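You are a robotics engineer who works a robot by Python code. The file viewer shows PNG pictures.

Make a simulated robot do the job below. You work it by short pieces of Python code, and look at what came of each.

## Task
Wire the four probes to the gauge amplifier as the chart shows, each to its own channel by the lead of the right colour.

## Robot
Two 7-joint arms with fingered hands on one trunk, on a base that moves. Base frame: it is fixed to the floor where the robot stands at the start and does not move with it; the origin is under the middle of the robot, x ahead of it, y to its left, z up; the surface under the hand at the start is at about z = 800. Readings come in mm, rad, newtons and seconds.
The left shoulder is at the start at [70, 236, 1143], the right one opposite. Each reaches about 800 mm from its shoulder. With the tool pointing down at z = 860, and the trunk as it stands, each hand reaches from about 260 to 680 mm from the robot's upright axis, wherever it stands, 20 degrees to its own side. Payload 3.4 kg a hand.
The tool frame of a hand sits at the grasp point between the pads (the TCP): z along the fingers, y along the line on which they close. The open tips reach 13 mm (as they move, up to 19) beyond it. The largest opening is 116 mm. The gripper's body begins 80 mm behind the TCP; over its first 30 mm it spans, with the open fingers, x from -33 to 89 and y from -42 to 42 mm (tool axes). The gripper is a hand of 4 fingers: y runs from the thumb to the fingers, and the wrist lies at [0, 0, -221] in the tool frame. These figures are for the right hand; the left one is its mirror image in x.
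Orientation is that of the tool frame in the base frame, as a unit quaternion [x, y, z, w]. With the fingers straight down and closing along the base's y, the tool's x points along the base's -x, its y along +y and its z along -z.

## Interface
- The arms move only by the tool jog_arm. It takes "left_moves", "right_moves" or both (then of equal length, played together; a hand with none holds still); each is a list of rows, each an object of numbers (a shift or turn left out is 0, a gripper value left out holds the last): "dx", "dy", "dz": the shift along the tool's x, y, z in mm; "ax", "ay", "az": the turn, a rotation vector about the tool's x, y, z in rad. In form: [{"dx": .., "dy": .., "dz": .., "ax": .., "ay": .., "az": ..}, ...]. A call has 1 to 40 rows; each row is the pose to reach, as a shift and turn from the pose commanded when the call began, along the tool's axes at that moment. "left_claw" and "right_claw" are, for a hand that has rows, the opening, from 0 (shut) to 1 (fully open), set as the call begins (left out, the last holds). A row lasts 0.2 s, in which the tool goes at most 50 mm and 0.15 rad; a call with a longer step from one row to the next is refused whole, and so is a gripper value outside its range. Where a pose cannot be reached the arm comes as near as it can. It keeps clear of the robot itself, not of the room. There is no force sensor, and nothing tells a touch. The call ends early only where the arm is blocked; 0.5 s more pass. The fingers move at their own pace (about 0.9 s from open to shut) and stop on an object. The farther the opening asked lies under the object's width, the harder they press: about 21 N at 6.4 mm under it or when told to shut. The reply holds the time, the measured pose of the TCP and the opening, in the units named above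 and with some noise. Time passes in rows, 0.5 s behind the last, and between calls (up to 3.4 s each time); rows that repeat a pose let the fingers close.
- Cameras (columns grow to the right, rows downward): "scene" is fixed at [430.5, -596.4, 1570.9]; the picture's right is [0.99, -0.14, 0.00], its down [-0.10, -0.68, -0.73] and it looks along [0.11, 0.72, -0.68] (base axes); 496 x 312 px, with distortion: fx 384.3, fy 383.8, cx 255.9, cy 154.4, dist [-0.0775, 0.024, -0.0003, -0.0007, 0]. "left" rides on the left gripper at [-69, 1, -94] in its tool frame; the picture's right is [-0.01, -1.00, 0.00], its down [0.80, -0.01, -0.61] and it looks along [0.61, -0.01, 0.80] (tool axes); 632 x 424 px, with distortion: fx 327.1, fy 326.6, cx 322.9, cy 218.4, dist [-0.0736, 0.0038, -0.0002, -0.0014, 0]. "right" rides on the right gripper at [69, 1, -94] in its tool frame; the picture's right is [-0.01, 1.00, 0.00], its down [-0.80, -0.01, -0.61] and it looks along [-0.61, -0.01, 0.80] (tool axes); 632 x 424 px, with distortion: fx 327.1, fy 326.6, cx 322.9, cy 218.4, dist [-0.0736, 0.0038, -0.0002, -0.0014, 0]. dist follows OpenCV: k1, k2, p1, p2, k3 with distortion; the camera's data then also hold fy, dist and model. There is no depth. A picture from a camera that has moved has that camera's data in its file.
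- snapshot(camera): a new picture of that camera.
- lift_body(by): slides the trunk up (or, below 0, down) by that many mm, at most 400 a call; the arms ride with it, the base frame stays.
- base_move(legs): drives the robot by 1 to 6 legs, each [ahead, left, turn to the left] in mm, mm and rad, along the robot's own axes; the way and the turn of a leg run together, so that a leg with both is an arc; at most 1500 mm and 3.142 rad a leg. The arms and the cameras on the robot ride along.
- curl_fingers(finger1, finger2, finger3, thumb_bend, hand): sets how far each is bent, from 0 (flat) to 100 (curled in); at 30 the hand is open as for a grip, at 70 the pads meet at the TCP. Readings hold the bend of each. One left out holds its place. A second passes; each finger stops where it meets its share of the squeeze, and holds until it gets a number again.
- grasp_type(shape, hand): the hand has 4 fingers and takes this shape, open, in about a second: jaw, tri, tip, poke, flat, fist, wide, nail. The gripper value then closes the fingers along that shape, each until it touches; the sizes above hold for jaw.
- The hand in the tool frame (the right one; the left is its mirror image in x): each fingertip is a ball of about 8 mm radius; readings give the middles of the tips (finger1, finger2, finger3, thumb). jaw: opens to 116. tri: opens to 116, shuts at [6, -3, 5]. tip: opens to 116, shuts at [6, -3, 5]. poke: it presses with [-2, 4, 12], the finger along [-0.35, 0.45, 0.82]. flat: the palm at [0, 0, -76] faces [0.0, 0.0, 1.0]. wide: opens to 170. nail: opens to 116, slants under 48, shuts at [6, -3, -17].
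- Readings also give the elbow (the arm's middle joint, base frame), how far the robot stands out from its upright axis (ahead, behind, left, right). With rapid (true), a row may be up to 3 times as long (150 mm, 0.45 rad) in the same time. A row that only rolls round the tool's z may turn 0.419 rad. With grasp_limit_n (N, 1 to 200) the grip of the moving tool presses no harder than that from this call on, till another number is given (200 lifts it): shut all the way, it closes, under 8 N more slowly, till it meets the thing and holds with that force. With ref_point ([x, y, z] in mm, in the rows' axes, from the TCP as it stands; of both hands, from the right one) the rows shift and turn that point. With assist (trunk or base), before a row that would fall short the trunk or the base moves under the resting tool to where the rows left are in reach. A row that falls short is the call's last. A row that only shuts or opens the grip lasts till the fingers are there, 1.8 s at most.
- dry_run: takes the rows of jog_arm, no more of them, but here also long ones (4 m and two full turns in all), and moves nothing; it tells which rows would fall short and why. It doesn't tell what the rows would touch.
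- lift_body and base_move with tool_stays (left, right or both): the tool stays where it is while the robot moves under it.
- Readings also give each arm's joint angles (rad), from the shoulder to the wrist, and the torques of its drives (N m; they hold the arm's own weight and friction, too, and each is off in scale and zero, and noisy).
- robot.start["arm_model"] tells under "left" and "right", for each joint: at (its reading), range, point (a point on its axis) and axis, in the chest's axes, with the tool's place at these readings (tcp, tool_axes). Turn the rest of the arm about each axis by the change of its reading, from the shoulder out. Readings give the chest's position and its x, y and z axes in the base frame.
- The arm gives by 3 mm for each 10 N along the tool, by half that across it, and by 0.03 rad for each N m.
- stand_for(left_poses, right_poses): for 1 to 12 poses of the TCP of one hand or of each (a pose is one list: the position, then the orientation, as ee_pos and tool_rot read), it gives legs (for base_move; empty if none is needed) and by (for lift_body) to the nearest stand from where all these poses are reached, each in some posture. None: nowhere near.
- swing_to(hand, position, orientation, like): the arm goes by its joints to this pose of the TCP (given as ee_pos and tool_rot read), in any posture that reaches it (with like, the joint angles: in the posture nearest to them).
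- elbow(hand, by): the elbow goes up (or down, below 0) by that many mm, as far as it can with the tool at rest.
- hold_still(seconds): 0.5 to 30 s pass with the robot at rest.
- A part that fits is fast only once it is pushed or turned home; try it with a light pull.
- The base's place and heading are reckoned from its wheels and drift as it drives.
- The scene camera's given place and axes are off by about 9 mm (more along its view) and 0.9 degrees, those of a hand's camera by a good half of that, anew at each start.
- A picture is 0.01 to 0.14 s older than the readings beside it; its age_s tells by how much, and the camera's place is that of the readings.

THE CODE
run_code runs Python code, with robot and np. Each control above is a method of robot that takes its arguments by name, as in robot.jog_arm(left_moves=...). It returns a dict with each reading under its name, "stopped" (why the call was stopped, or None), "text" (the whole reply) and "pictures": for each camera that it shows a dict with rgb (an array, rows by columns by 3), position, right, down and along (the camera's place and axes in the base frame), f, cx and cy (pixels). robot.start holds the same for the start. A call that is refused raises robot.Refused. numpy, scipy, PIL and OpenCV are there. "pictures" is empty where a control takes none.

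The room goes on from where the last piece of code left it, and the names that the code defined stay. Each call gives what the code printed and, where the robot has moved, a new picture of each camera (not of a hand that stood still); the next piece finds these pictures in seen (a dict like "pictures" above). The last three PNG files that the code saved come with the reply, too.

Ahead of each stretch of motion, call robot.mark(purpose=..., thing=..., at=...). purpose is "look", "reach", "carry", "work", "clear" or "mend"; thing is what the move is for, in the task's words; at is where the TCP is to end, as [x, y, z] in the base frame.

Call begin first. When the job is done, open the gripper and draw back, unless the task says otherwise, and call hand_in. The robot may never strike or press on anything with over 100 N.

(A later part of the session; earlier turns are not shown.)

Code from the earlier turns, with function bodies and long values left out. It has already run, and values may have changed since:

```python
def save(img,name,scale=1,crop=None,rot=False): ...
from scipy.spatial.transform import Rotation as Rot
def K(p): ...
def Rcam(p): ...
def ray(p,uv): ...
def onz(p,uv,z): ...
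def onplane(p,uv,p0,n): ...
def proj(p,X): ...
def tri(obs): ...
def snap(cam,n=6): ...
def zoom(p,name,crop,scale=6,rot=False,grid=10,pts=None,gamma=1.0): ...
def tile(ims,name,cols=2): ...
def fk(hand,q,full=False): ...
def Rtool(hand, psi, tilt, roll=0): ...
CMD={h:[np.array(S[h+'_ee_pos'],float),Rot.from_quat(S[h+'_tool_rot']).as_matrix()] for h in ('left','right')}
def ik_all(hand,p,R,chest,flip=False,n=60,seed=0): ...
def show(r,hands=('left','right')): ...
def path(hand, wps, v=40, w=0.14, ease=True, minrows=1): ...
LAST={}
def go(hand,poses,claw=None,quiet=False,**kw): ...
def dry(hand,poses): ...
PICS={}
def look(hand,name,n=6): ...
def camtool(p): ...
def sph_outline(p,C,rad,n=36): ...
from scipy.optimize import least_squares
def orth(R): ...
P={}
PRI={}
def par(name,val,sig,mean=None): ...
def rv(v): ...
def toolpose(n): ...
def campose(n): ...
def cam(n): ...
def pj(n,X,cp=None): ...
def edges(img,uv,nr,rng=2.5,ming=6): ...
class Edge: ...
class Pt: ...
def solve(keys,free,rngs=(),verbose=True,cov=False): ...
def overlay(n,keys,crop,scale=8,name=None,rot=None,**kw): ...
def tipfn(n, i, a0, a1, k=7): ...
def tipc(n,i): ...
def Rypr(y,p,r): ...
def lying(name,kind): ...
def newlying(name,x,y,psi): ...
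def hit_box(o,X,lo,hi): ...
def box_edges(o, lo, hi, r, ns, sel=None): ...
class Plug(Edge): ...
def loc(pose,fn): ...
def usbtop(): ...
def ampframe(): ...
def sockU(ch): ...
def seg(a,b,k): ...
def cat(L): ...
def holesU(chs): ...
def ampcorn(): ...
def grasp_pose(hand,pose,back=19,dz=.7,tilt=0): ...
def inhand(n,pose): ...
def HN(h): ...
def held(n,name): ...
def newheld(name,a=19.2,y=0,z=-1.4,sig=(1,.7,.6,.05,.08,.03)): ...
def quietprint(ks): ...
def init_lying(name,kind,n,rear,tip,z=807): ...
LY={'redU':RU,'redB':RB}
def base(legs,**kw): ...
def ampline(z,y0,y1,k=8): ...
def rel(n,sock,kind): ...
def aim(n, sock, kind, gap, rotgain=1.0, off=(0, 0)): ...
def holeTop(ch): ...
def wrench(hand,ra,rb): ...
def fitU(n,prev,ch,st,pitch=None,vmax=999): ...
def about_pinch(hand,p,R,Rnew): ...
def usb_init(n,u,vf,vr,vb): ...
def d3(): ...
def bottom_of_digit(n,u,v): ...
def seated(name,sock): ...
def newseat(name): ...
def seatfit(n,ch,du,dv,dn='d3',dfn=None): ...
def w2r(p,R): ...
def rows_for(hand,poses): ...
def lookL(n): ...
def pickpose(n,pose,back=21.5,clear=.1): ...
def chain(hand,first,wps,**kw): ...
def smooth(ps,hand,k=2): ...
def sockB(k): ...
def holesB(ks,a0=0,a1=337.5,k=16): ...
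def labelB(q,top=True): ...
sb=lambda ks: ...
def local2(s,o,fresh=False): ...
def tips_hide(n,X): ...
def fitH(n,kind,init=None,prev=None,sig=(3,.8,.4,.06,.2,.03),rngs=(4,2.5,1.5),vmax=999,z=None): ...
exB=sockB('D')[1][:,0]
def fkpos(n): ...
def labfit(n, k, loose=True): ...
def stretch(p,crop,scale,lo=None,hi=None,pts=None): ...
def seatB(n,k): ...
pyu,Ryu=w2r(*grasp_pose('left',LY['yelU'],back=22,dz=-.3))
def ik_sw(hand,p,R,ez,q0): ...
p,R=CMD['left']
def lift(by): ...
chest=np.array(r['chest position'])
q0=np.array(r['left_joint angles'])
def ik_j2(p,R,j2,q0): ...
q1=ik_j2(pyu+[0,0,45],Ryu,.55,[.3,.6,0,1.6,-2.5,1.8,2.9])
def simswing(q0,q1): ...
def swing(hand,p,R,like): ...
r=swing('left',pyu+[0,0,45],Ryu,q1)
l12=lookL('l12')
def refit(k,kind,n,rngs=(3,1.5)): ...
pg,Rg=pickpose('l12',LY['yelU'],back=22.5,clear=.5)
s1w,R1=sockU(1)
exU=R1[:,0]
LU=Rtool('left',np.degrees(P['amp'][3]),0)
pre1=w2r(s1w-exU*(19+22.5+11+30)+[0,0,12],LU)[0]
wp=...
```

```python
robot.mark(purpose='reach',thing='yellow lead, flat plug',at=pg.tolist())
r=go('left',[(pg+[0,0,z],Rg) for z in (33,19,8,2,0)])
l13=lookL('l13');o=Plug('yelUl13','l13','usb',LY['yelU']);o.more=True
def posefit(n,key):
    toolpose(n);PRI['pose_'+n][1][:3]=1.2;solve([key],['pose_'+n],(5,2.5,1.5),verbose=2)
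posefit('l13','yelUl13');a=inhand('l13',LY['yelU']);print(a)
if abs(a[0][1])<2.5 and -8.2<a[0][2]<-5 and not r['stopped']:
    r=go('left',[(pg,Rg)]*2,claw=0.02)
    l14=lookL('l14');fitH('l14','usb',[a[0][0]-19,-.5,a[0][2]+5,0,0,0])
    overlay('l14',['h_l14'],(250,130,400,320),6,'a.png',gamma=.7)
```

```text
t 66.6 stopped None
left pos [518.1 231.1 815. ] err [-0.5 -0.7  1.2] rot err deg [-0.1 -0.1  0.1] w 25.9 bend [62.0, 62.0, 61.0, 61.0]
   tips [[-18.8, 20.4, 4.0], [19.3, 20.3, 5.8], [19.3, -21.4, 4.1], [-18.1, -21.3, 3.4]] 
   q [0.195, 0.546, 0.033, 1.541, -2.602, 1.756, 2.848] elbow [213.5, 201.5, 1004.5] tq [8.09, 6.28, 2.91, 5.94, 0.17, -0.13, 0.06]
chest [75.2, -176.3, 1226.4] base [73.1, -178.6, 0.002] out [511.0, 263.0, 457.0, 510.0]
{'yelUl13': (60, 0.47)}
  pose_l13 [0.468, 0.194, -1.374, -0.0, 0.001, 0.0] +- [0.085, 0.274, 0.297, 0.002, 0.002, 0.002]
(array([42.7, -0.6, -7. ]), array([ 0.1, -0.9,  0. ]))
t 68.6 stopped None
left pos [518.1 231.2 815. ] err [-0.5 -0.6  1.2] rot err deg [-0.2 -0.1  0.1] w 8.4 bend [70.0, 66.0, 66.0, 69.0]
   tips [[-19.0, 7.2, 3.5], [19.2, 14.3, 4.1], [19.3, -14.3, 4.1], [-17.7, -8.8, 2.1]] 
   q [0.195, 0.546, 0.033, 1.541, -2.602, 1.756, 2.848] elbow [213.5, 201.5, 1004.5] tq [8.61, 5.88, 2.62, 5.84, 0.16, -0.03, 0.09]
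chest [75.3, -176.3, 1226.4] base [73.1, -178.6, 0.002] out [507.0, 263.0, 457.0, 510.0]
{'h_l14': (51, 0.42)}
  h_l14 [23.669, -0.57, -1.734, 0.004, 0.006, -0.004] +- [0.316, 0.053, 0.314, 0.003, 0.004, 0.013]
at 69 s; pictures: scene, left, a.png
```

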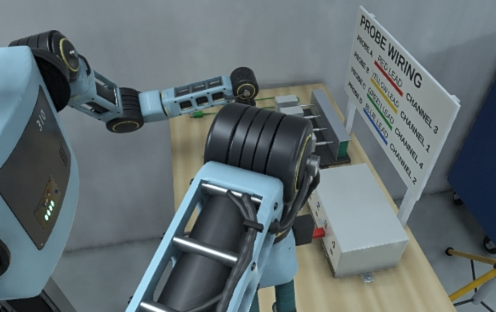

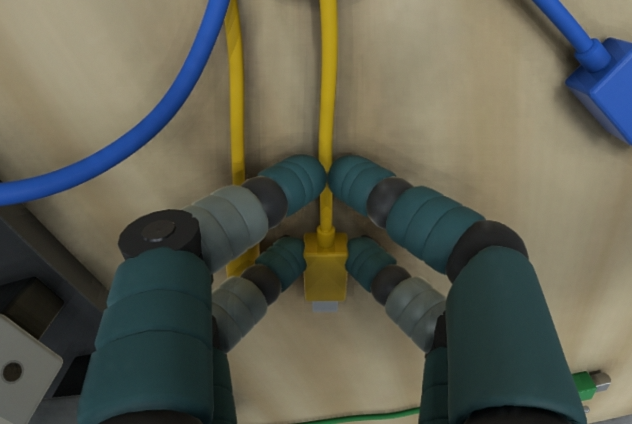

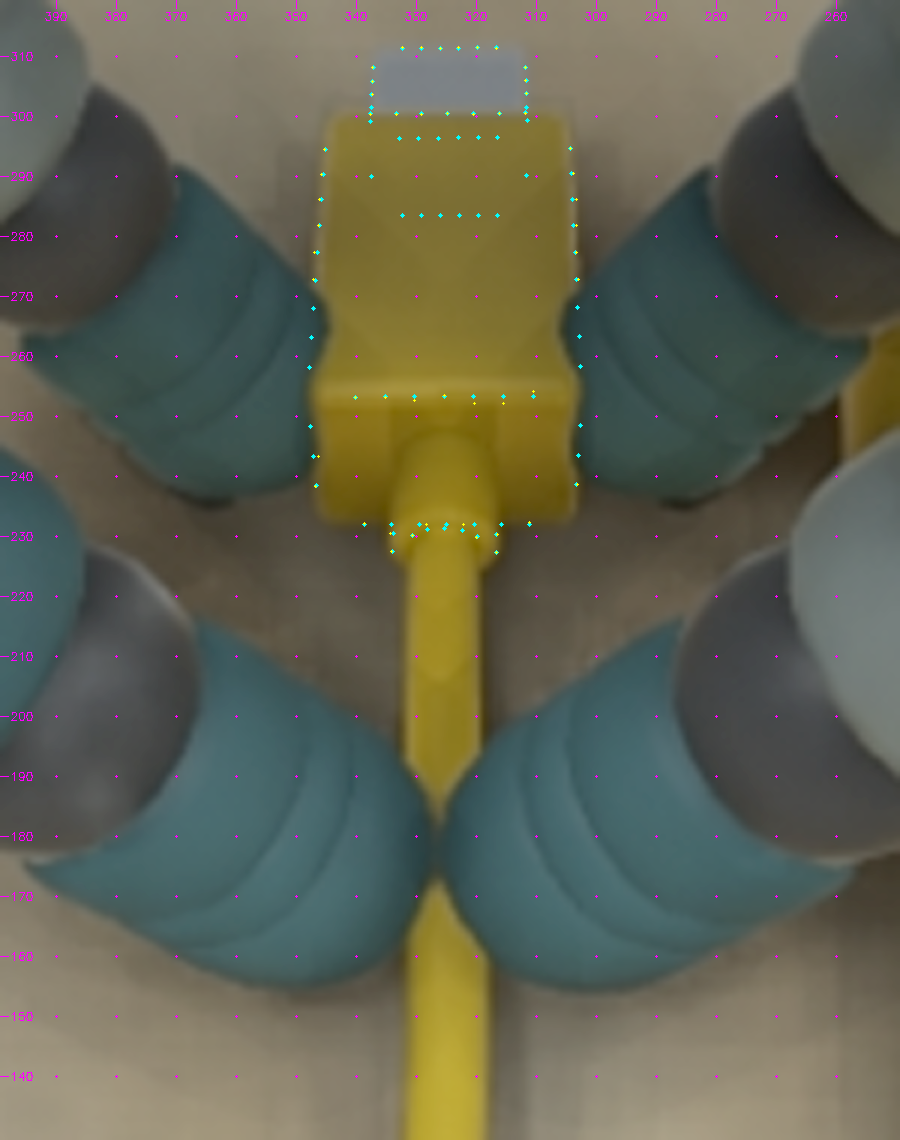

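```python
robot.mark(purpose='carry',thing='yellow lead, flat plug to channel 1',at=(pre1+exU*41-[0,0,5]).tolist())
pre1=w2r(s1w-exU*(19+23.7+11+22)+[0,0,9],LU)[0]
wp=[([510,222,868],Rtool('left',72,0)),([505,170,900],Rtool('left',55,0)),([525,60,895],Rtool('left',22,0)),(pre1+[-14,6,6],Rtool('left',6,0)),(pre1,LU)]
ps=smooth(chain('left',[(pg+[0,0,5],Rg),(pg+[0,0,16],Rg)],wp,v=30,w=.14),'left');print(len(ps))
r=go('left',ps)
l15=lookL('l15');fitH('l15','usb',prev='l14')
Edge('hole_l15','l15',holesU([1]))
overlay('l15',['h_l15','hole_l15'],(200,130,460,410),4,'a.png',gamma=.7)
```

```text
15
t 73.1 stopped None
left pos [576.7  -9.9 863.4] err [ 0.6 -0.3 -1.3] rot err deg [-0.1 -0.   0. ] w 8.4 bend [70.0, 66.0, 66.0, 69.0]
   tips [[-19.0, 7.2, 3.5], [19.2, 14.3, 4.1], [19.3, -14.3, 4.1], [-17.7, -8.8, 2.1]] 
   q [0.705, 0.447, -0.771, 1.513, -2.365, 1.763, 2.293] elbow [327.2, 160.5, 1043.6] tq [11.7, 1.43, 4.01, 5.41, 0.17, -0.1, 0.08]
chest [74.8, -177.2, 1227.7] base [73.1, -178.6, 0.002] out [554.0, 263.0, 413.0, 511.0]
{'h_l15': (47, 0.36)}
  h_l15 [23.896, -0.676, -1.54, 0.005, 0.034, 0.008] +- [0.329, 0.053, 0.312, 0.003, 0.004, 0.014]
at 73 s; pictures: scene, left, a.png
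```

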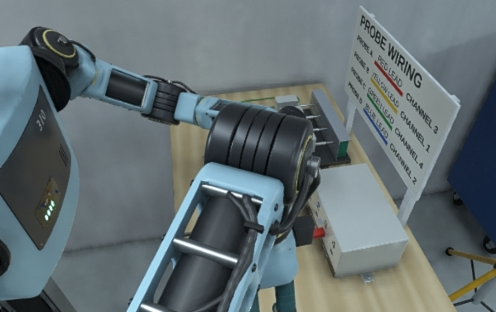

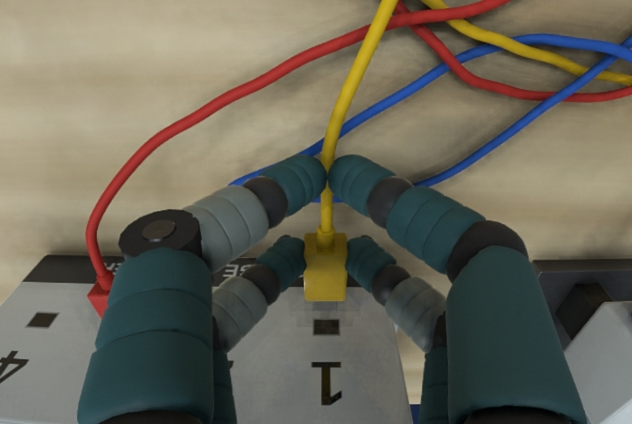

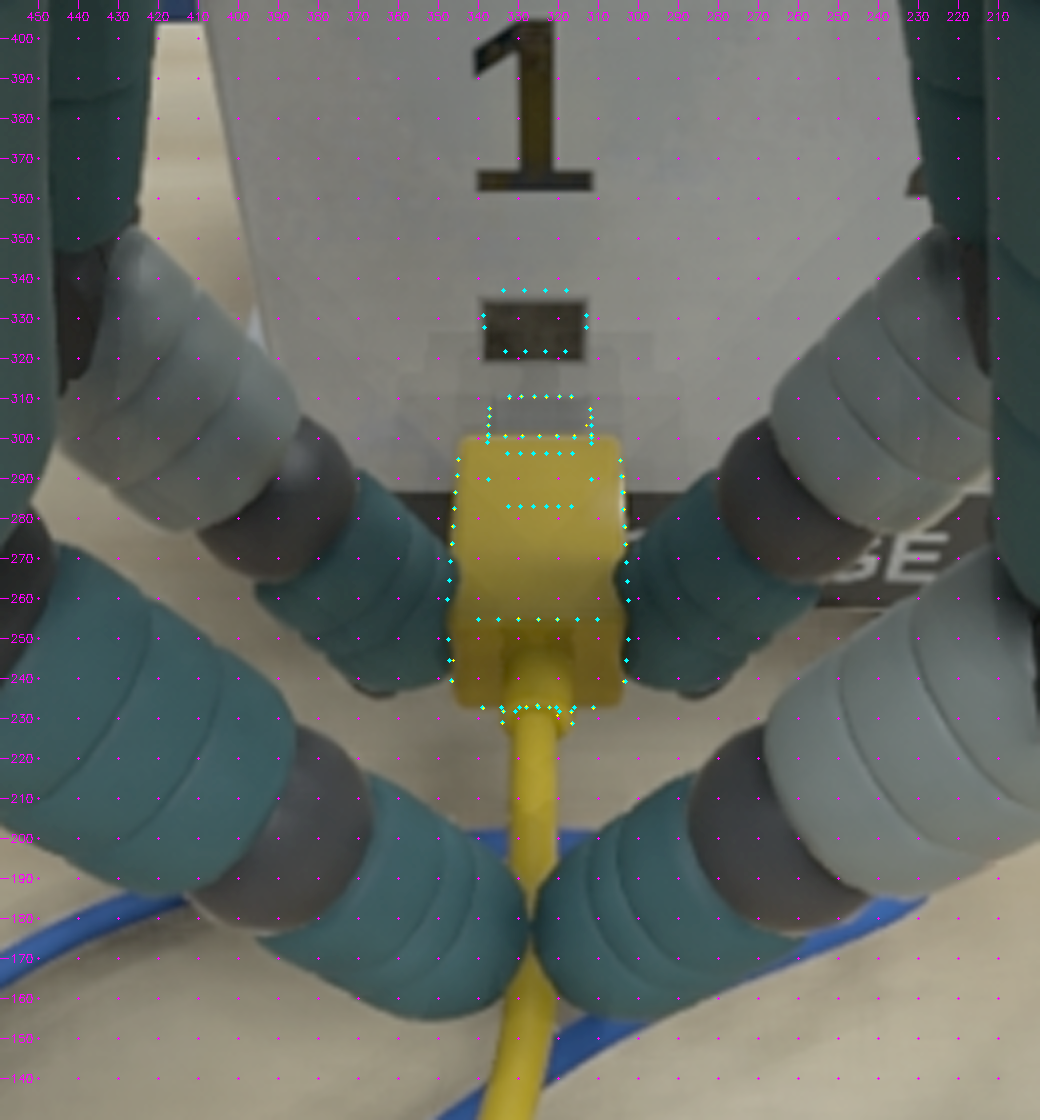

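```python
PRI['ampd'][0][0]=52;PRI['ampd'][1][0]=.03;par('foot',[-52],[3])
def ampline(z,y0,y1,k=8):
    def fn(o):
        t,R=ampframe();zz=P['foot'][0] if z=='bot' else P['band'][0];X,T=seg([0,y0,zz],[0,y1,zz],k);return t+X@R.T,T@R.T
    return fn
Edge('bot_r4','r4',ampline('bot',-65,10),.7);Edge('band_r4','r4',ampline('band',-80,25));Edge('band_r0','r0',ampline('band',-105,105,12));Edge('band_r5a','r5',ampline('band',-8,-1,3));Edge('band_r5b','r5',ampline('band',-52,-45,3))
KAMP=['hole_r0','hole_r4','hole_r5','hole_r14','band_r4','band_r0','bot_r4']
solve(KAMP,['amp','ampd','band','foot','st1','pose_r0','pose_r4','pose_r5','pose_r14'],(2,1.5))
Edge('hole_l15','l15',holesU([1,4]));Edge('band_l15a','l15',ampline('band',-110,-70,6));Edge('band_l15b','l15',ampline('band',95,101,2));Edge('band_l15c','l15',ampline('band',56,62,2))
def loose(n,s=(2,2,2,.003,.003,.004)): toolpose(n);PRI['pose_'+n][1][:]=s
loose('l15');solve(['hole_l15'],['pose_l15'],(4,2),verbose=False)
solve(['hole_l15','band_l15a','band_l15b','band_l15c'],['pose_l15'],(2,1.5),verbose=2)
rel('l15',sockU(1),'usb')
overlay('l15',['hole_l15','band_l15a','band_l15b','band_l15c'],(0,230,400,360),3.8,'a.png',gamma=.7,grid=0)
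```

```text
{'hole_r0': (48, 0.08), 'hole_r4': (24, 0.11), 'hole_r5': (12, 0.14), 'hole_r14': (24, 0.08), 'band_r4': (8, 0.18), 'band_r0': (12, 0.23), 'bot_r4': (8, 0.04)}
  amp [653.449, -82.251, 856.931, 0.06] +- [0.83, 0.544, 0.64, 0.003]
  ampd [52.0, 13.361, 9.237, 115.0, 50.0, 150.0] +- [0.03, 0.165, 0.14, 5.0, 10.0, 10.0]
  band [-27.276] +- [0.202]
  foot [-52.05] +- [0.342]
  st1 [0.526, 0.751, 0.284, -0.001, -0.001, -0.002] +- [1.371, 0.984, 0.469, 0.002, 0.002, 0.005]
{'hole_l15': (24, 0.11), 'band_l15a': (6, 0.15), 'band_l15b': (2, 0.26), 'band_l15c': (2, 0.11)}
  pose_l15 [0.68, -0.112, 1.253, 0.001, 0.0, -0.001] +- [0.426, 0.269, 0.359, 0.002, 0.003, 0.003]
tip in socket axes [-19.51, -0.92, 0.52] shoulder [-30.71, -0.97, 0.89] yaw,pitch,roll [0.3 1.9 0.3]
at 73 s; pictures: a.png
```

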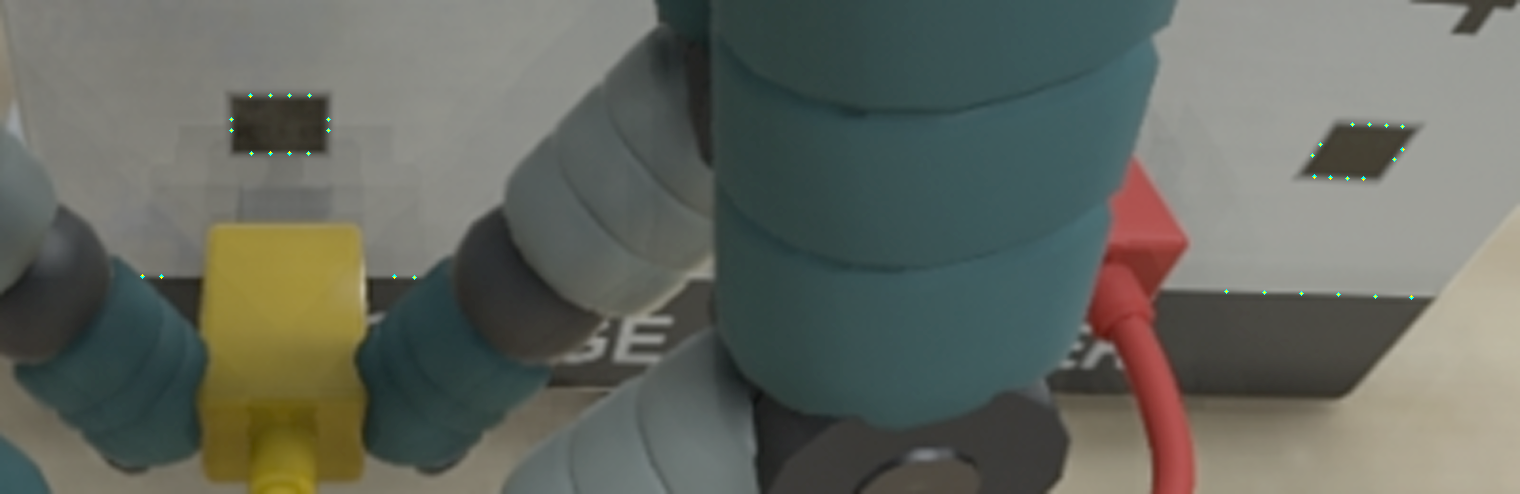

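```python
r=go('left',[aim('l15',sockU(1),'usb',g,rotgain=k,off=(0,.8)) for g,k in ((15,.4),(9,.9),(5.5,1),(4,1))])
l16=lookL('l16');fitH('l16','usb',prev='l15',rngs=(2,1.5))
def ampfit(n,ch,others=(),bands=()):
    loose(n,(1.5,1.5,1,.002,.002,.003));ks=['hole_'+n];Edge('hole_'+n,n,holeTop(ch))
    if others: Edge('holes_'+n,n,holesU(others));ks.append('holes_'+n)
    for i,(a,b) in enumerate(bands): Edge('band%d_'%i+n,n,ampline('band',a,b,5));ks.append('band%d_'%i+n)
    solve(ks,['pose_'+n],(3,2,1.5),verbose=2);return ks
toolpose('l16');P['pose_l16'][:3]=P['pose_l15'][:3]
ks=ampfit('l16',1,[4],[(-110,-70)]);rel('l16',sockU(1),'usb')
tile([overlay('l16',ks+['h_l16'],(290,215,360,335),7,gamma=.6),overlay('l16',ks,(0,240,110,340),7,gamma=.7)],'a.png')
```

```text
t 74.2 stopped None
left pos [591.7  -8.1 863.2] err [ 0.5 -0.7  0. ] rot err deg [-0.2  0.1 -0.2] w 8.4 bend [70.0, 66.0, 66.0, 69.0]
   tips [[-19.0, 7.2, 3.5], [19.2, 14.3, 4.1], [19.3, -14.3, 4.1], [-17.7, -8.8, 2.1]] 
   q [0.728, 0.436, -0.777, 1.466, -2.379, 1.721, 2.26] elbow [327.7, 157.1, 1050.7] tq [12.84, 0.47, 3.69, 4.97, 0.08, -0.14, 0.08]
chest [74.9, -177.3, 1227.7] base [73.1, -178.6, 0.002] out [565.0, 263.0, 410.0, 511.0]
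{'h_l16': (50, 0.27)}
  h_l16 [23.771, -0.722, -1.39, 0.006, 0.028, 0.005] +- [0.33, 0.051, 0.313, 0.003, 0.004, 0.014]
{'hole_l16': (10, 0.32), 'holes_l16': (12, 0.22), 'band0_l16': (5, 0.27)}
  pose_l16 [1.832, 0.292, 1.665, 0.007, 0.0, -0.012] +- [0.368, 0.188, 0.282, 0.001, 0.002, 0.002]
tip in socket axes [-3.17, -0.75, 2.84] shoulder [-14.38, -0.6, 2.78] yaw,pitch,roll [-0.7 -0.3  0.1]
at 74 s; pictures: scene, left, a.png
```

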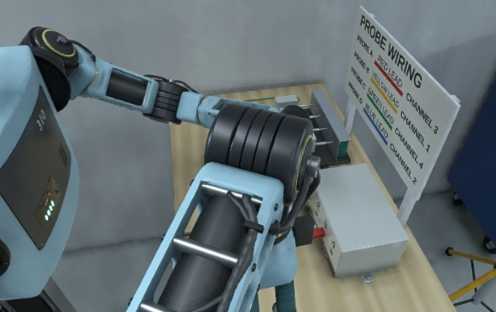

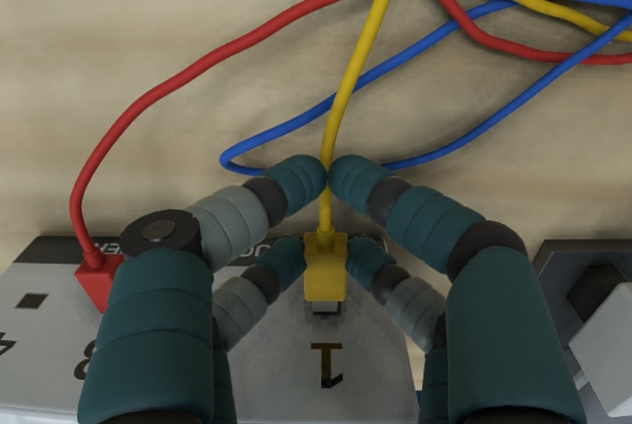

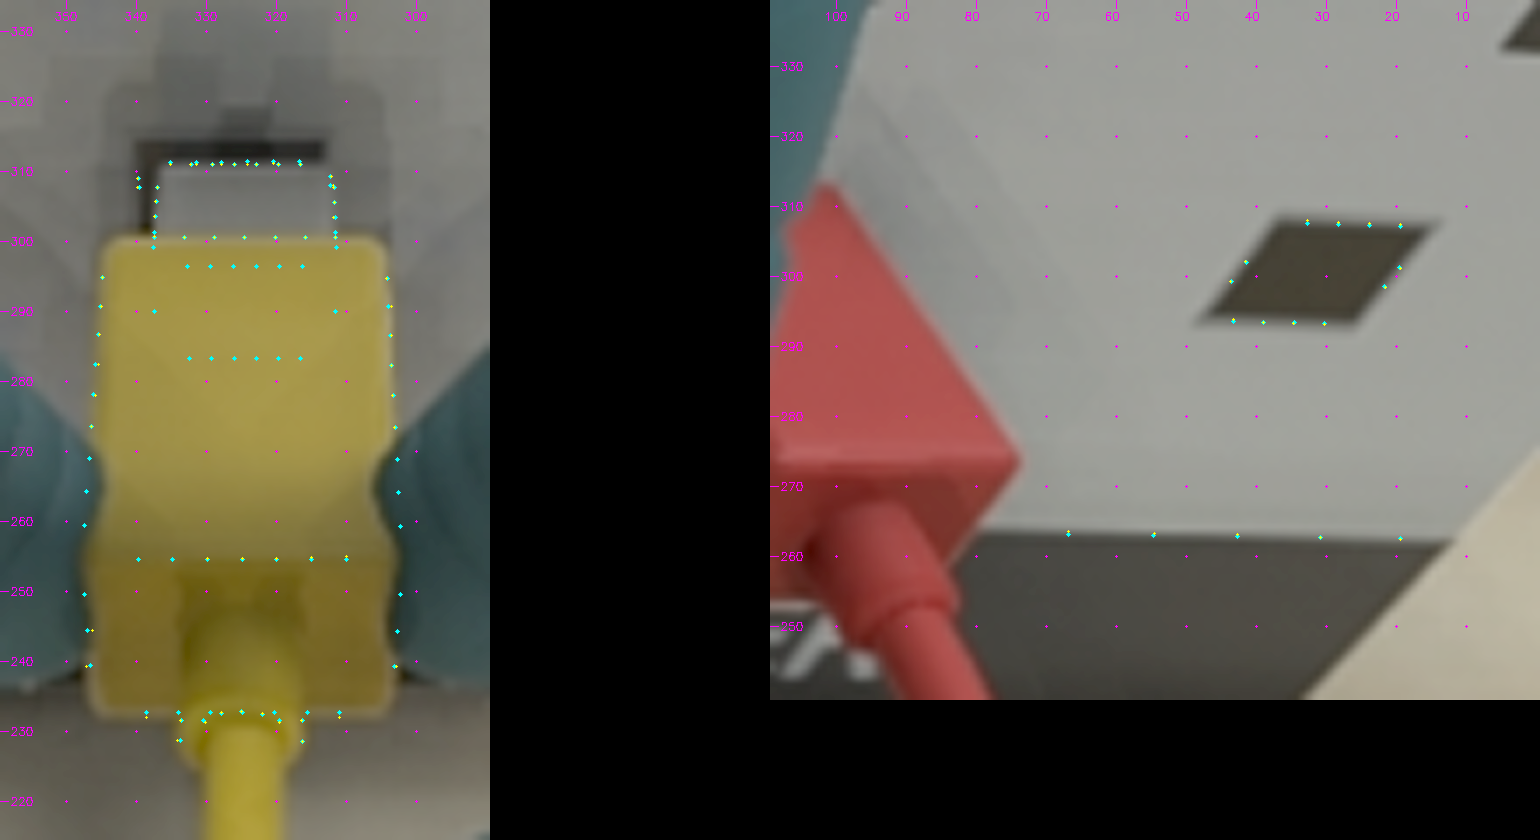

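```python
def cornersU(n,ch,uvs):
    Pt('hole_'+n,n,lambda:(lambda t,R:t+np.array([[0,P['ampd'][1]/2,P['ampd'][2]/2],[0,-P['ampd'][1]/2,P['ampd'][2]/2]])@R.T)(*sockU(ch)),uvs,.2)
cornersU('l16',1,[(339.9,314.1),(313.2,314.1)]);solve(ks,['pose_l16'],(2,1.5),verbose=2);rel('l16',sockU(1),'usb')
```

```text
{'hole_l16': (4, 0.35), 'holes_l16': (12, 0.14), 'band0_l16': (5, 0.22)}
  pose_l16 [0.754, -0.381, 0.837, 0.003, 0.0, -0.004] +- [0.347, 0.18, 0.267, 0.001, 0.002, 0.002]
tip in socket axes [-4.28, -0.95, 2.0] shoulder [-15.49, -0.89, 1.95] yaw,pitch,roll [-0.3 -0.3 -0.1]
at 74 s; pictures: none, as the robot has not moved
```

```python
robot.mark(purpose='work',thing='yellow lead, flat plug into channel 1',at=aim('l16',sockU(1),'usb',-11)[0].tolist())
r=go('left',[aim('l16',sockU(1),'usb',g,rotgain=.5,off=(0.1,1.0)) for g in (3,1,-1,-3,-5,-6.5)])
l17=lookL('l17');print('force',wrench('left',l16['r'],l17['r']));fitH('l17','usb',prev='l16',rngs=(3,2,1.5),vmax=303)
def ampfit2(n,prev,others=(),bands=(),extra=()):
    loose(n,(1.5,1.5,1,.002,.002,.003));P['pose_'+n]=P['pose_'+prev].copy();ks=list(extra)
    if others: Edge('holes_'+n,n,holesU(others));ks.append('holes_'+n)
    for i,(a,b) in enumerate(bands): Edge('band%d_'%i+n,n,ampline('band',a,b,5));ks.append('band%d_'%i+n)
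    solve(ks,['pose_'+n],(3,2,1.5),verbose=2);return ks
ks=ampfit2('l17','l16',[4],[(-110,-70)]);rel('l17',sockU(1),'usb');Edge('hole_l17','l17',holeTop(1))
overlay('l17',['hole_l17','h_l17'],(280,215,370,345),8,'a.png',gamma=.6)
```

```text
t 75.7 stopped None
left pos [599.7  -6.3 861.6] err [-2.3 -0.4 -0.7] rot err deg [-0.2  0.2  0. ] w 8.4 bend [70.0, 66.0, 66.0, 69.0]
   tips [[-19.0, 7.2, 3.5], [19.2, 14.3, 4.1], [19.3, -14.3, 4.1], [-17.7, -8.8, 2.1]] 
   q [0.754, 0.417, -0.778, 1.407, -2.379, 1.712, 2.243] elbow [331.9, 154.0, 1053.9] tq [14.93, 0.84, 4.73, 5.14, -0.45, -0.71, 0.08]
chest [73.2, -176.6, 1229.1] base [73.1, -178.6, 0.002] out [574.0, 263.0, 405.0, 511.0]
force [3.5 0.5 1.6]
{'h_l17': (38, 0.47)}
  h_l17 [23.124, -0.72, -1.273, -0.0, 0.044, 0.015] +- [0.349, 0.054, 0.318, 0.005, 0.006, 0.016]
numpy/_core/fromnumeric.py:3860: RuntimeWarning: Mean of empty slice.
  return _methods._mean(a, axis=axis, dtype=dtype,
numpy/_core/_methods.py:144: RuntimeWarning: invalid value encountered in scalar divide
  ret = ret.dtype.type(ret / rcount)
{'holes_l17': (3, 0.15), 'band0_l17': (0, nan)}
  pose_l17 [0.633, 0.376, -0.0, 0.0, -0.0, 0.001] +- [1.062, 1.109, 1.0, 0.002, 0.002, 0.003]
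tip in socket axes [3.06, 1.46, -1.06] shoulder [-8.15, 1.48, -0.9] yaw,pitch,roll [-0.1  0.9  0.4]
at 76 s; pictures: scene, left, a.png
```

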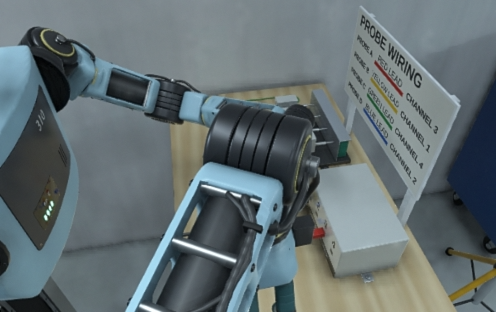

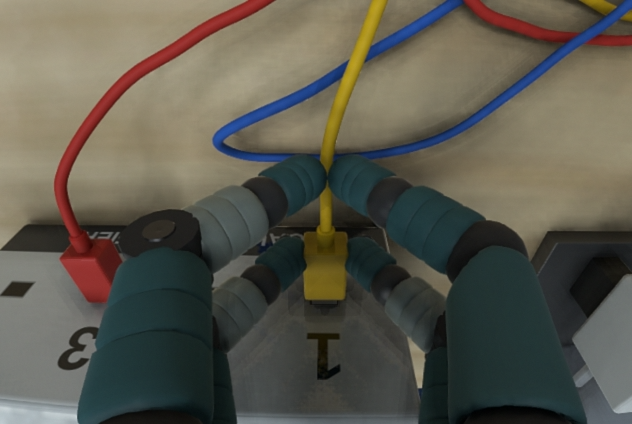

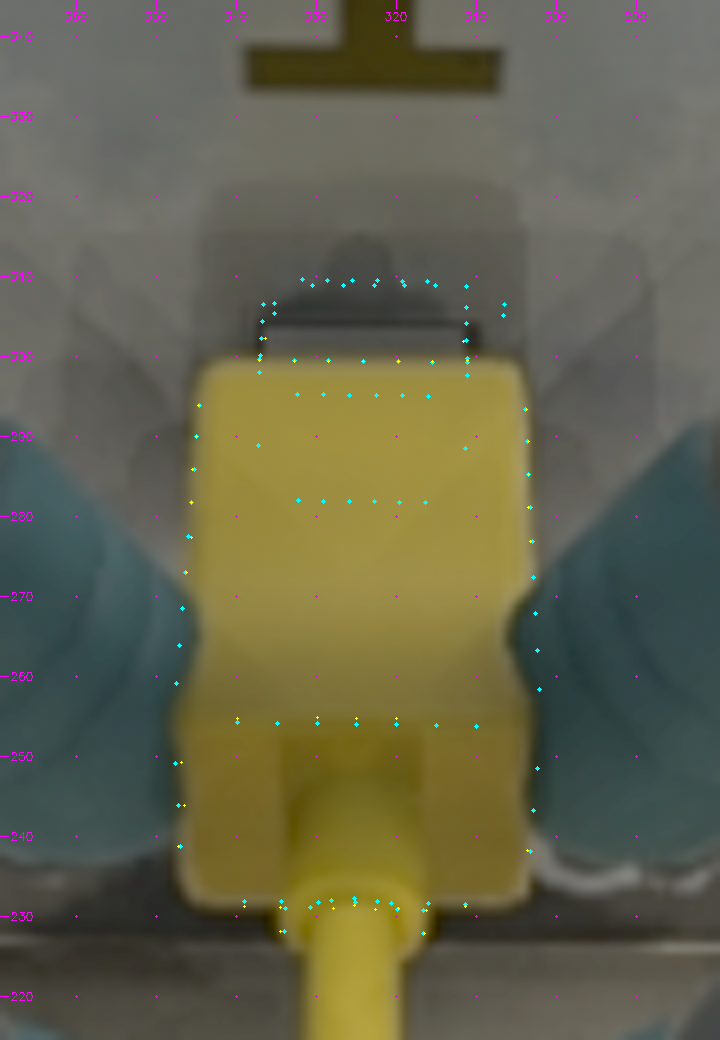

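```python
p,R=CMD['left']
r=go('left',[(p+exU*d,R) for d in (2,4.5,7,9.5,11.5,12.5)])
l18=lookL('l18');print('force',wrench('left',l16['r'],l18['r']))
def vprofile(n,u,v0,v1,w=3):
    im=PICS[n]['rgb'].astype(float)[v0:v1,u-w:u+w+1].mean(1);g=np.gradient(im,axis=0);g=np.linalg.norm(np.c_[g,1.5*(g[:,0]-g[:,1]),1.5*(g[:,2]-g[:,1])],axis=1)
    return [(round(v0+j+.5*(g[j-1]-g[j+1])/(g[j-1]-2*g[j]+g[j+1]),1),int(g[j])) for j in range(1,len(g)-1) if g[j]>=g[j-1] and g[j]>g[j+1] and g[j]>5]
print(vprofile('l17',324,285,345),vprofile('l18',324,280,345))
zoom(l18,'a.png',(280,205,370,345),8,rot=True,gamma=.6)
```

```text
t 77.2 stopped None
left pos [609.   -5.7 860.8] err [-5.4 -0.6 -1.5] rot err deg [-0.1  0.4  0. ] w 8.4 bend [70.0, 66.0, 66.0, 69.0]
   tips [[-19.0, 7.2, 3.5], [19.2, 14.3, 4.1], [19.3, -14.3, 4.1], [-17.7, -8.8, 2.1]] 
   q [0.785, 0.391, -0.784, 1.333, -2.377, 1.696, 2.213] elbow [340.3, 144.4, 1059.6] tq [20.96, 1.92, 7.38, 5.35, -2.49, -3.49, 0.06]
chest [69.6, -175.3, 1227.8] base [73.0, -178.6, 0.002] out [582.0, 263.0, 398.0, 511.0]
force [19.   1.4  1.9]
[(np.float64(299.3), 43), (np.float64(303.2), 15), (np.float64(307.5), 5), (np.float64(315.1), 12), (np.float64(332.8), 32)] [(np.float64(291.2), 8), (np.float64(293.5), 7), (np.float64(299.0), 23), (np.float64(323.9), 31)]
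at 77 s; pictures: scene, left, a.png
```

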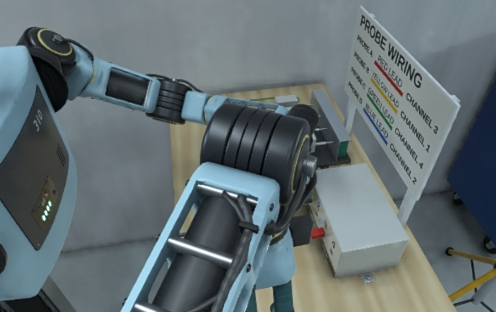

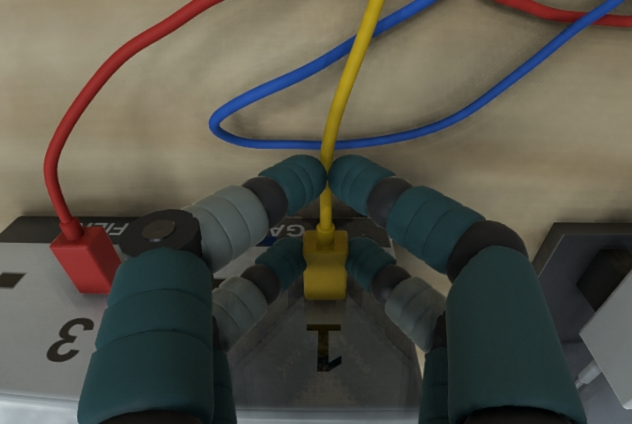

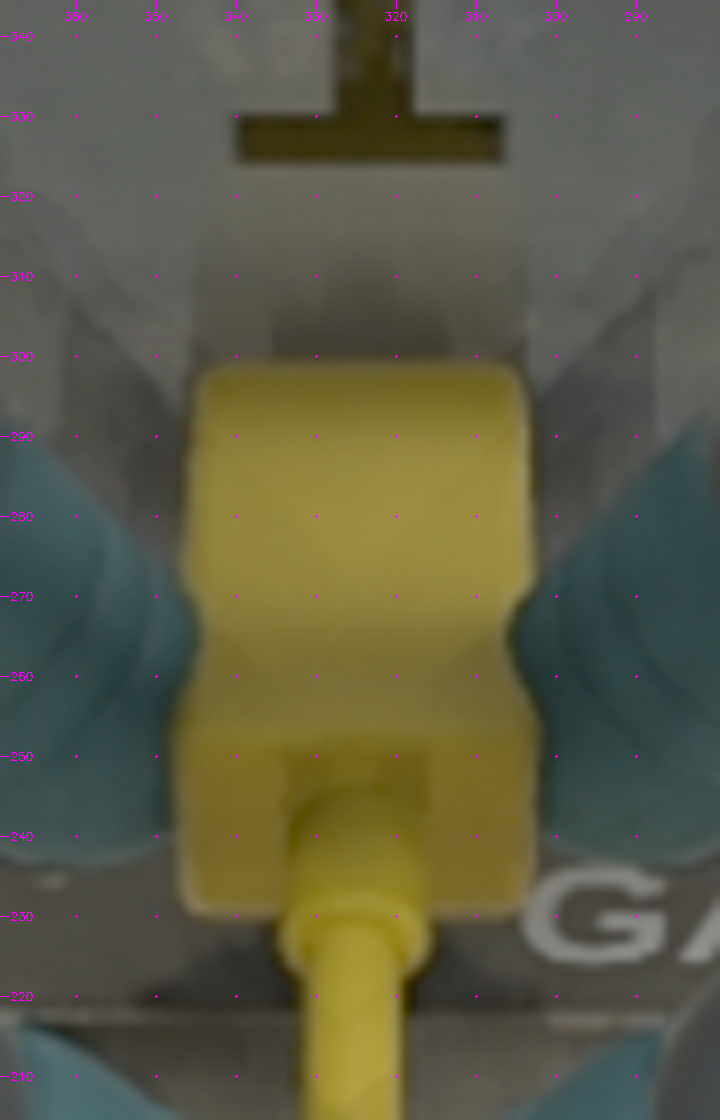

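```python
p,R=CMD['left']
robot.mark(purpose='work',thing='light pull on the yellow flat plug',at=(p-exU*11).tolist())
r=go('left',[(p-exU*d,R) for d in (4,7.5,9.5,11)])
l19=lookL('l19');print('force',wrench('left',l16['r'],l19['r']))
def vp(n,u,a,b): return [(float(x),g) for x,g in vprofile(n,u,a,b)]
print(vp('l19',324,280,345))
pyb,Ryb=w2r(*grasp_pose('left',LY['yelB'],back=22,dz=-.3));print(pyb)
dry('left',[(CMD['left'][0]+[-5,0,50],R),([560,100,920],Rtool('left',30,0)),(pyb+[0,0,70],Ryb),(pyb+[0,0,40],Ryb),(pyb,Ryb)])
rr=snap('right');zoom(rr,'a.png',(400,0,632,240),4,rot=True,grid=0)
```

```text
t 78.5 stopped None
left pos [607.3  -6.  861.2] err [ 3.8 -0.2 -1.1] rot err deg [-0.2 -0.1  0. ] w 8.3 bend [70.0, 66.0, 66.0, 69.0]
   tips [[-19.0, 7.2, 3.5], [19.2, 14.3, 4.1], [18.6, -12.6, 4.0], [-17.7, -8.8, 2.1]] 
   q [0.763, 0.414, -0.78, 1.393, -2.379, 1.703, 2.236] elbow [336.0, 152.8, 1057.3] tq [12.11, 0.87, 3.21, 4.93, 0.5, 1.07, 0.1]
chest [77.5, -176.9, 1228.2] base [73.4, -178.6, 0.0] out [579.0, 263.0, 404.0, 511.0]
force [-5.7  1.5  2.5]
[(293.5, 9), (294.6, 9), (299.7, 22), (324.6, 27)]
[550.  223.7 812.5]
every row is in reach
left fingertips at the last pose, as now bent (base frame): [[550.0, 203.0, 809.0], [570.0, 236.0, 808.0], [545.0, 246.0, 808.0], [536.0, 210.0, 809.0]]
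at 78 s; pictures: scene, right, a.png
```

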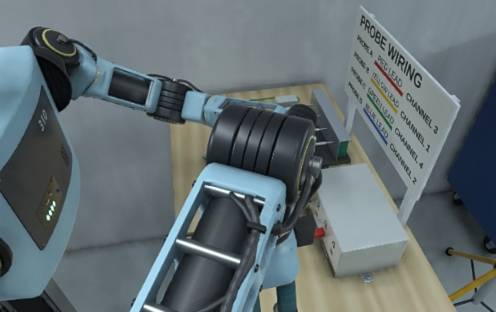

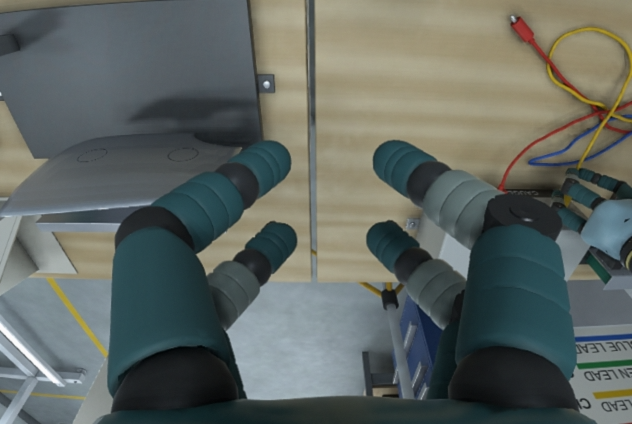

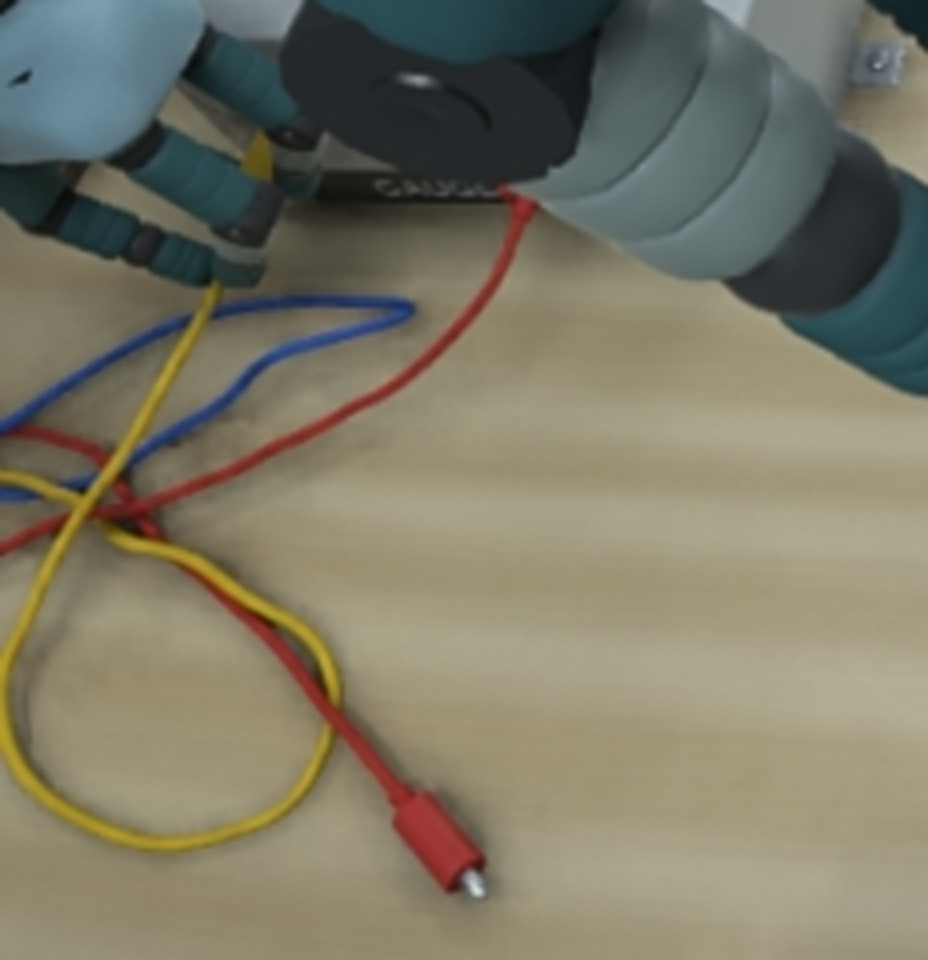

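```python
def totool(n,uv,x):
    t,R=toolpose(n);return R.T@(onplane(cam(n),uv,t+R[:,0]*x,R[:,0])-t)
zoom(l12,'a.png',(60,150,300,330),6,rot=True,gamma=.6)
for uv in [(126,237),(84,255),(168,225),(120,216),(135,262)]: print(uv,totool('l12',uv,-29),totool('l12',uv,-32))
for uv in [(86,275),(74,360),(160,200),(200,186)]: print(uv,totool('l12',uv,-19))
s,Rs=sockB('D');print('blue plug rear',s-Rs[:,0]*30,'relief end',s-Rs[:,0]*38.3)
for a,b in [((326,130),(36,131)),((326,115),(50,125))]: print(tri([(cam('l11'),a),(cam('l12'),b)]))
print(LY['yelB']()[0])
```

```text
(126, 237) [-29.   44.4 -40.3] [-32.   41.6 -43.8]
(84, 255) [-29.   50.6 -46.1] [-32.   47.4 -49.2]
(168, 225) [-29.   36.6 -36.1] [-32.   34.3 -39.9]
(120, 216) [-29.   49.5 -32.8] [-32.   46.4 -36.8]
(135, 262) [-29.   38.9 -47.9] [-32.   36.5 -50.9]
(86, 275) [-19.   56.9 -42.4]
(74, 360) [-19.   47.4 -63.4]
(160, 200) [-19.   51.3 -11.2]
(200, 186) [-19.   41.4  -3.1]
blue plug rear [606.4 176.  855.9] relief end [598.2 175.4 855.9]
(array([598.1, 175.9, 857.1]), [0.1, 0.1])
(array([586.9, 174.8, 862.5]), [0.1, 0.1])
[563.4 262.5 807. ]
at 78 s; pictures: a.png
```

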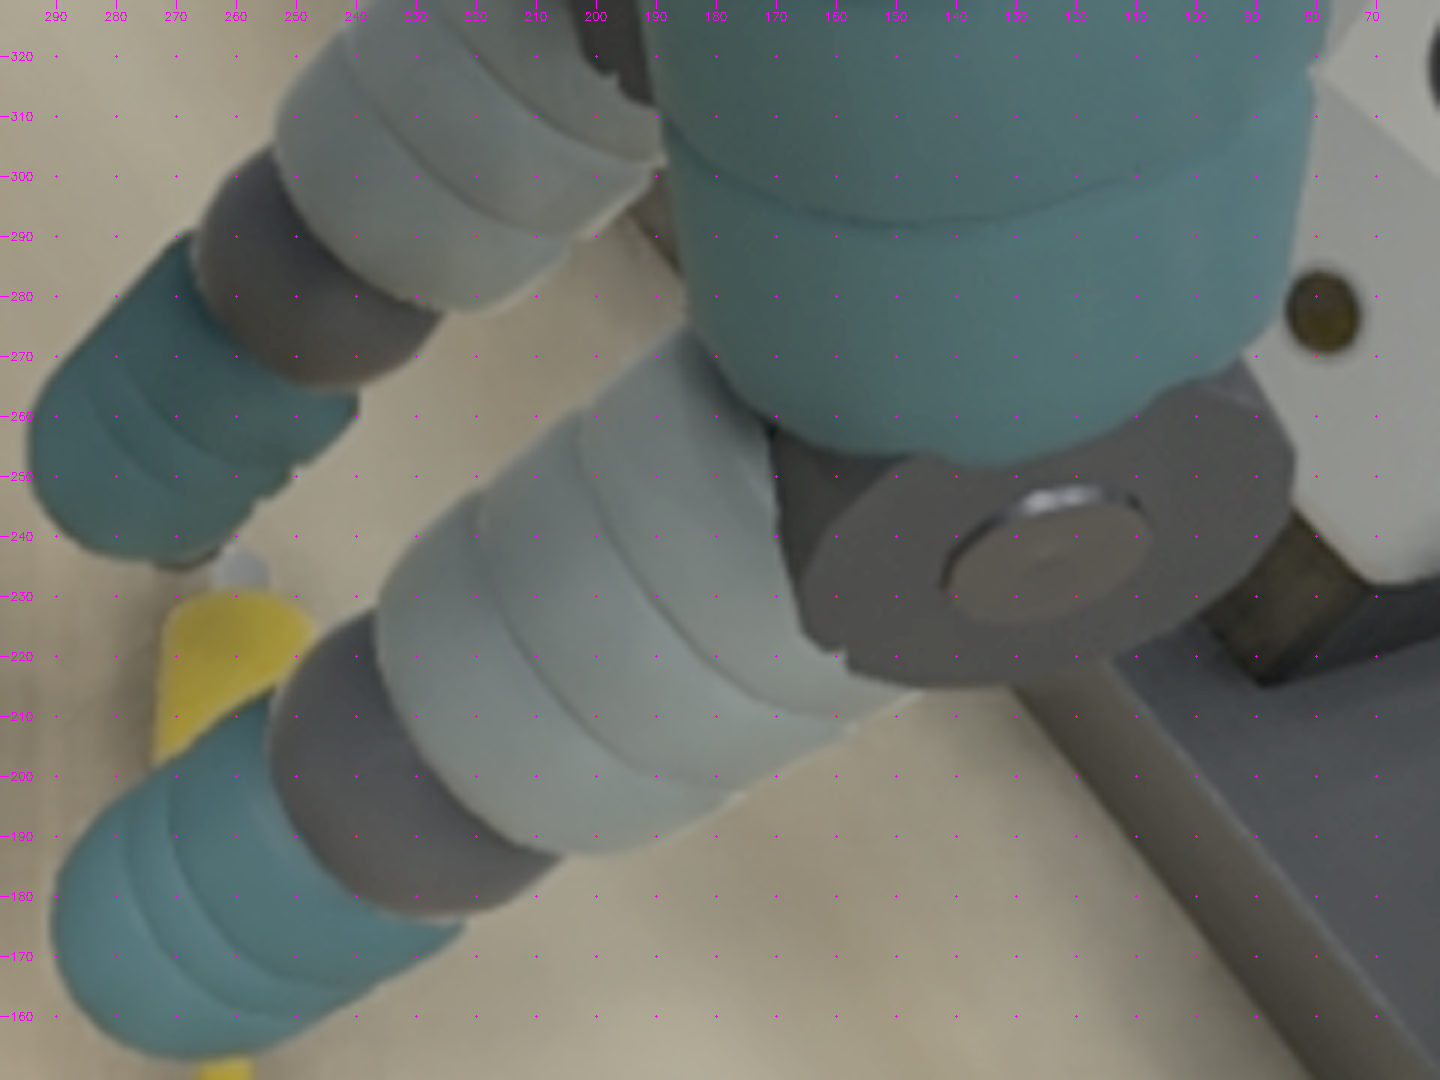

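```python
p,R=CMD['left'];pyb,Ryb=w2r(*grasp_pose('left',LY['yelB'],back=20,dz=.3))
robot.mark(purpose='clear',thing='yellow lead, flat plug',at=(p+[-5,0,40]).tolist())
r=go('left',[(p+exU*2,R),(p+exU*2,R),(p+[1,0,7],R),(p+[-4,0,24],R)],claw=0.22,quiet=True)
robot.mark(purpose='reach',thing='yellow lead, round plug',at=pyb.tolist())
ps=smooth(path('left',[(p+[-25,25,50],Rtool('left',10,0)),([555,130,915],Rtool('left',38,0)),(pyb+[-3,-10,75],Rtool('left',64,0)),(pyb+[0,0,48],Ryb)],v=38),'left')
r=go('left',ps,claw=0.17)
l20=lookL('l20');Plug('yelBl20','l20','bar',LY['yelB'])
overlay('l20',['yelBl20'],(200,100,460,310),5,'a.png')
```

```text
t 83.3 stopped None
left pos [551.8 224.8 860.1] err [ 1.1 -0.8 -1. ] rot err deg [-0.2  0.1  0.1] w 20.1 bend [63.0, 63.0, 64.0, 63.0]
   tips [[-19.0, 18.8, 5.2], [19.1, 17.6, 5.3], [18.1, -18.3, 3.8], [-18.2, -17.8, 3.8]] 
   q [0.447, 0.838, -0.37, 1.482, -2.238, 1.679, 2.939] elbow [247.4, 255.7, 1067.0] tq [9.95, 6.24, 4.57, 4.82, 0.18, 0.01, 0.13]
chest [73.3, -175.4, 1228.9] base [73.1, -178.6, 0.002] out [544.0, 263.0, 505.0, 510.0]
at 83 s; pictures: scene, left, a.png
```

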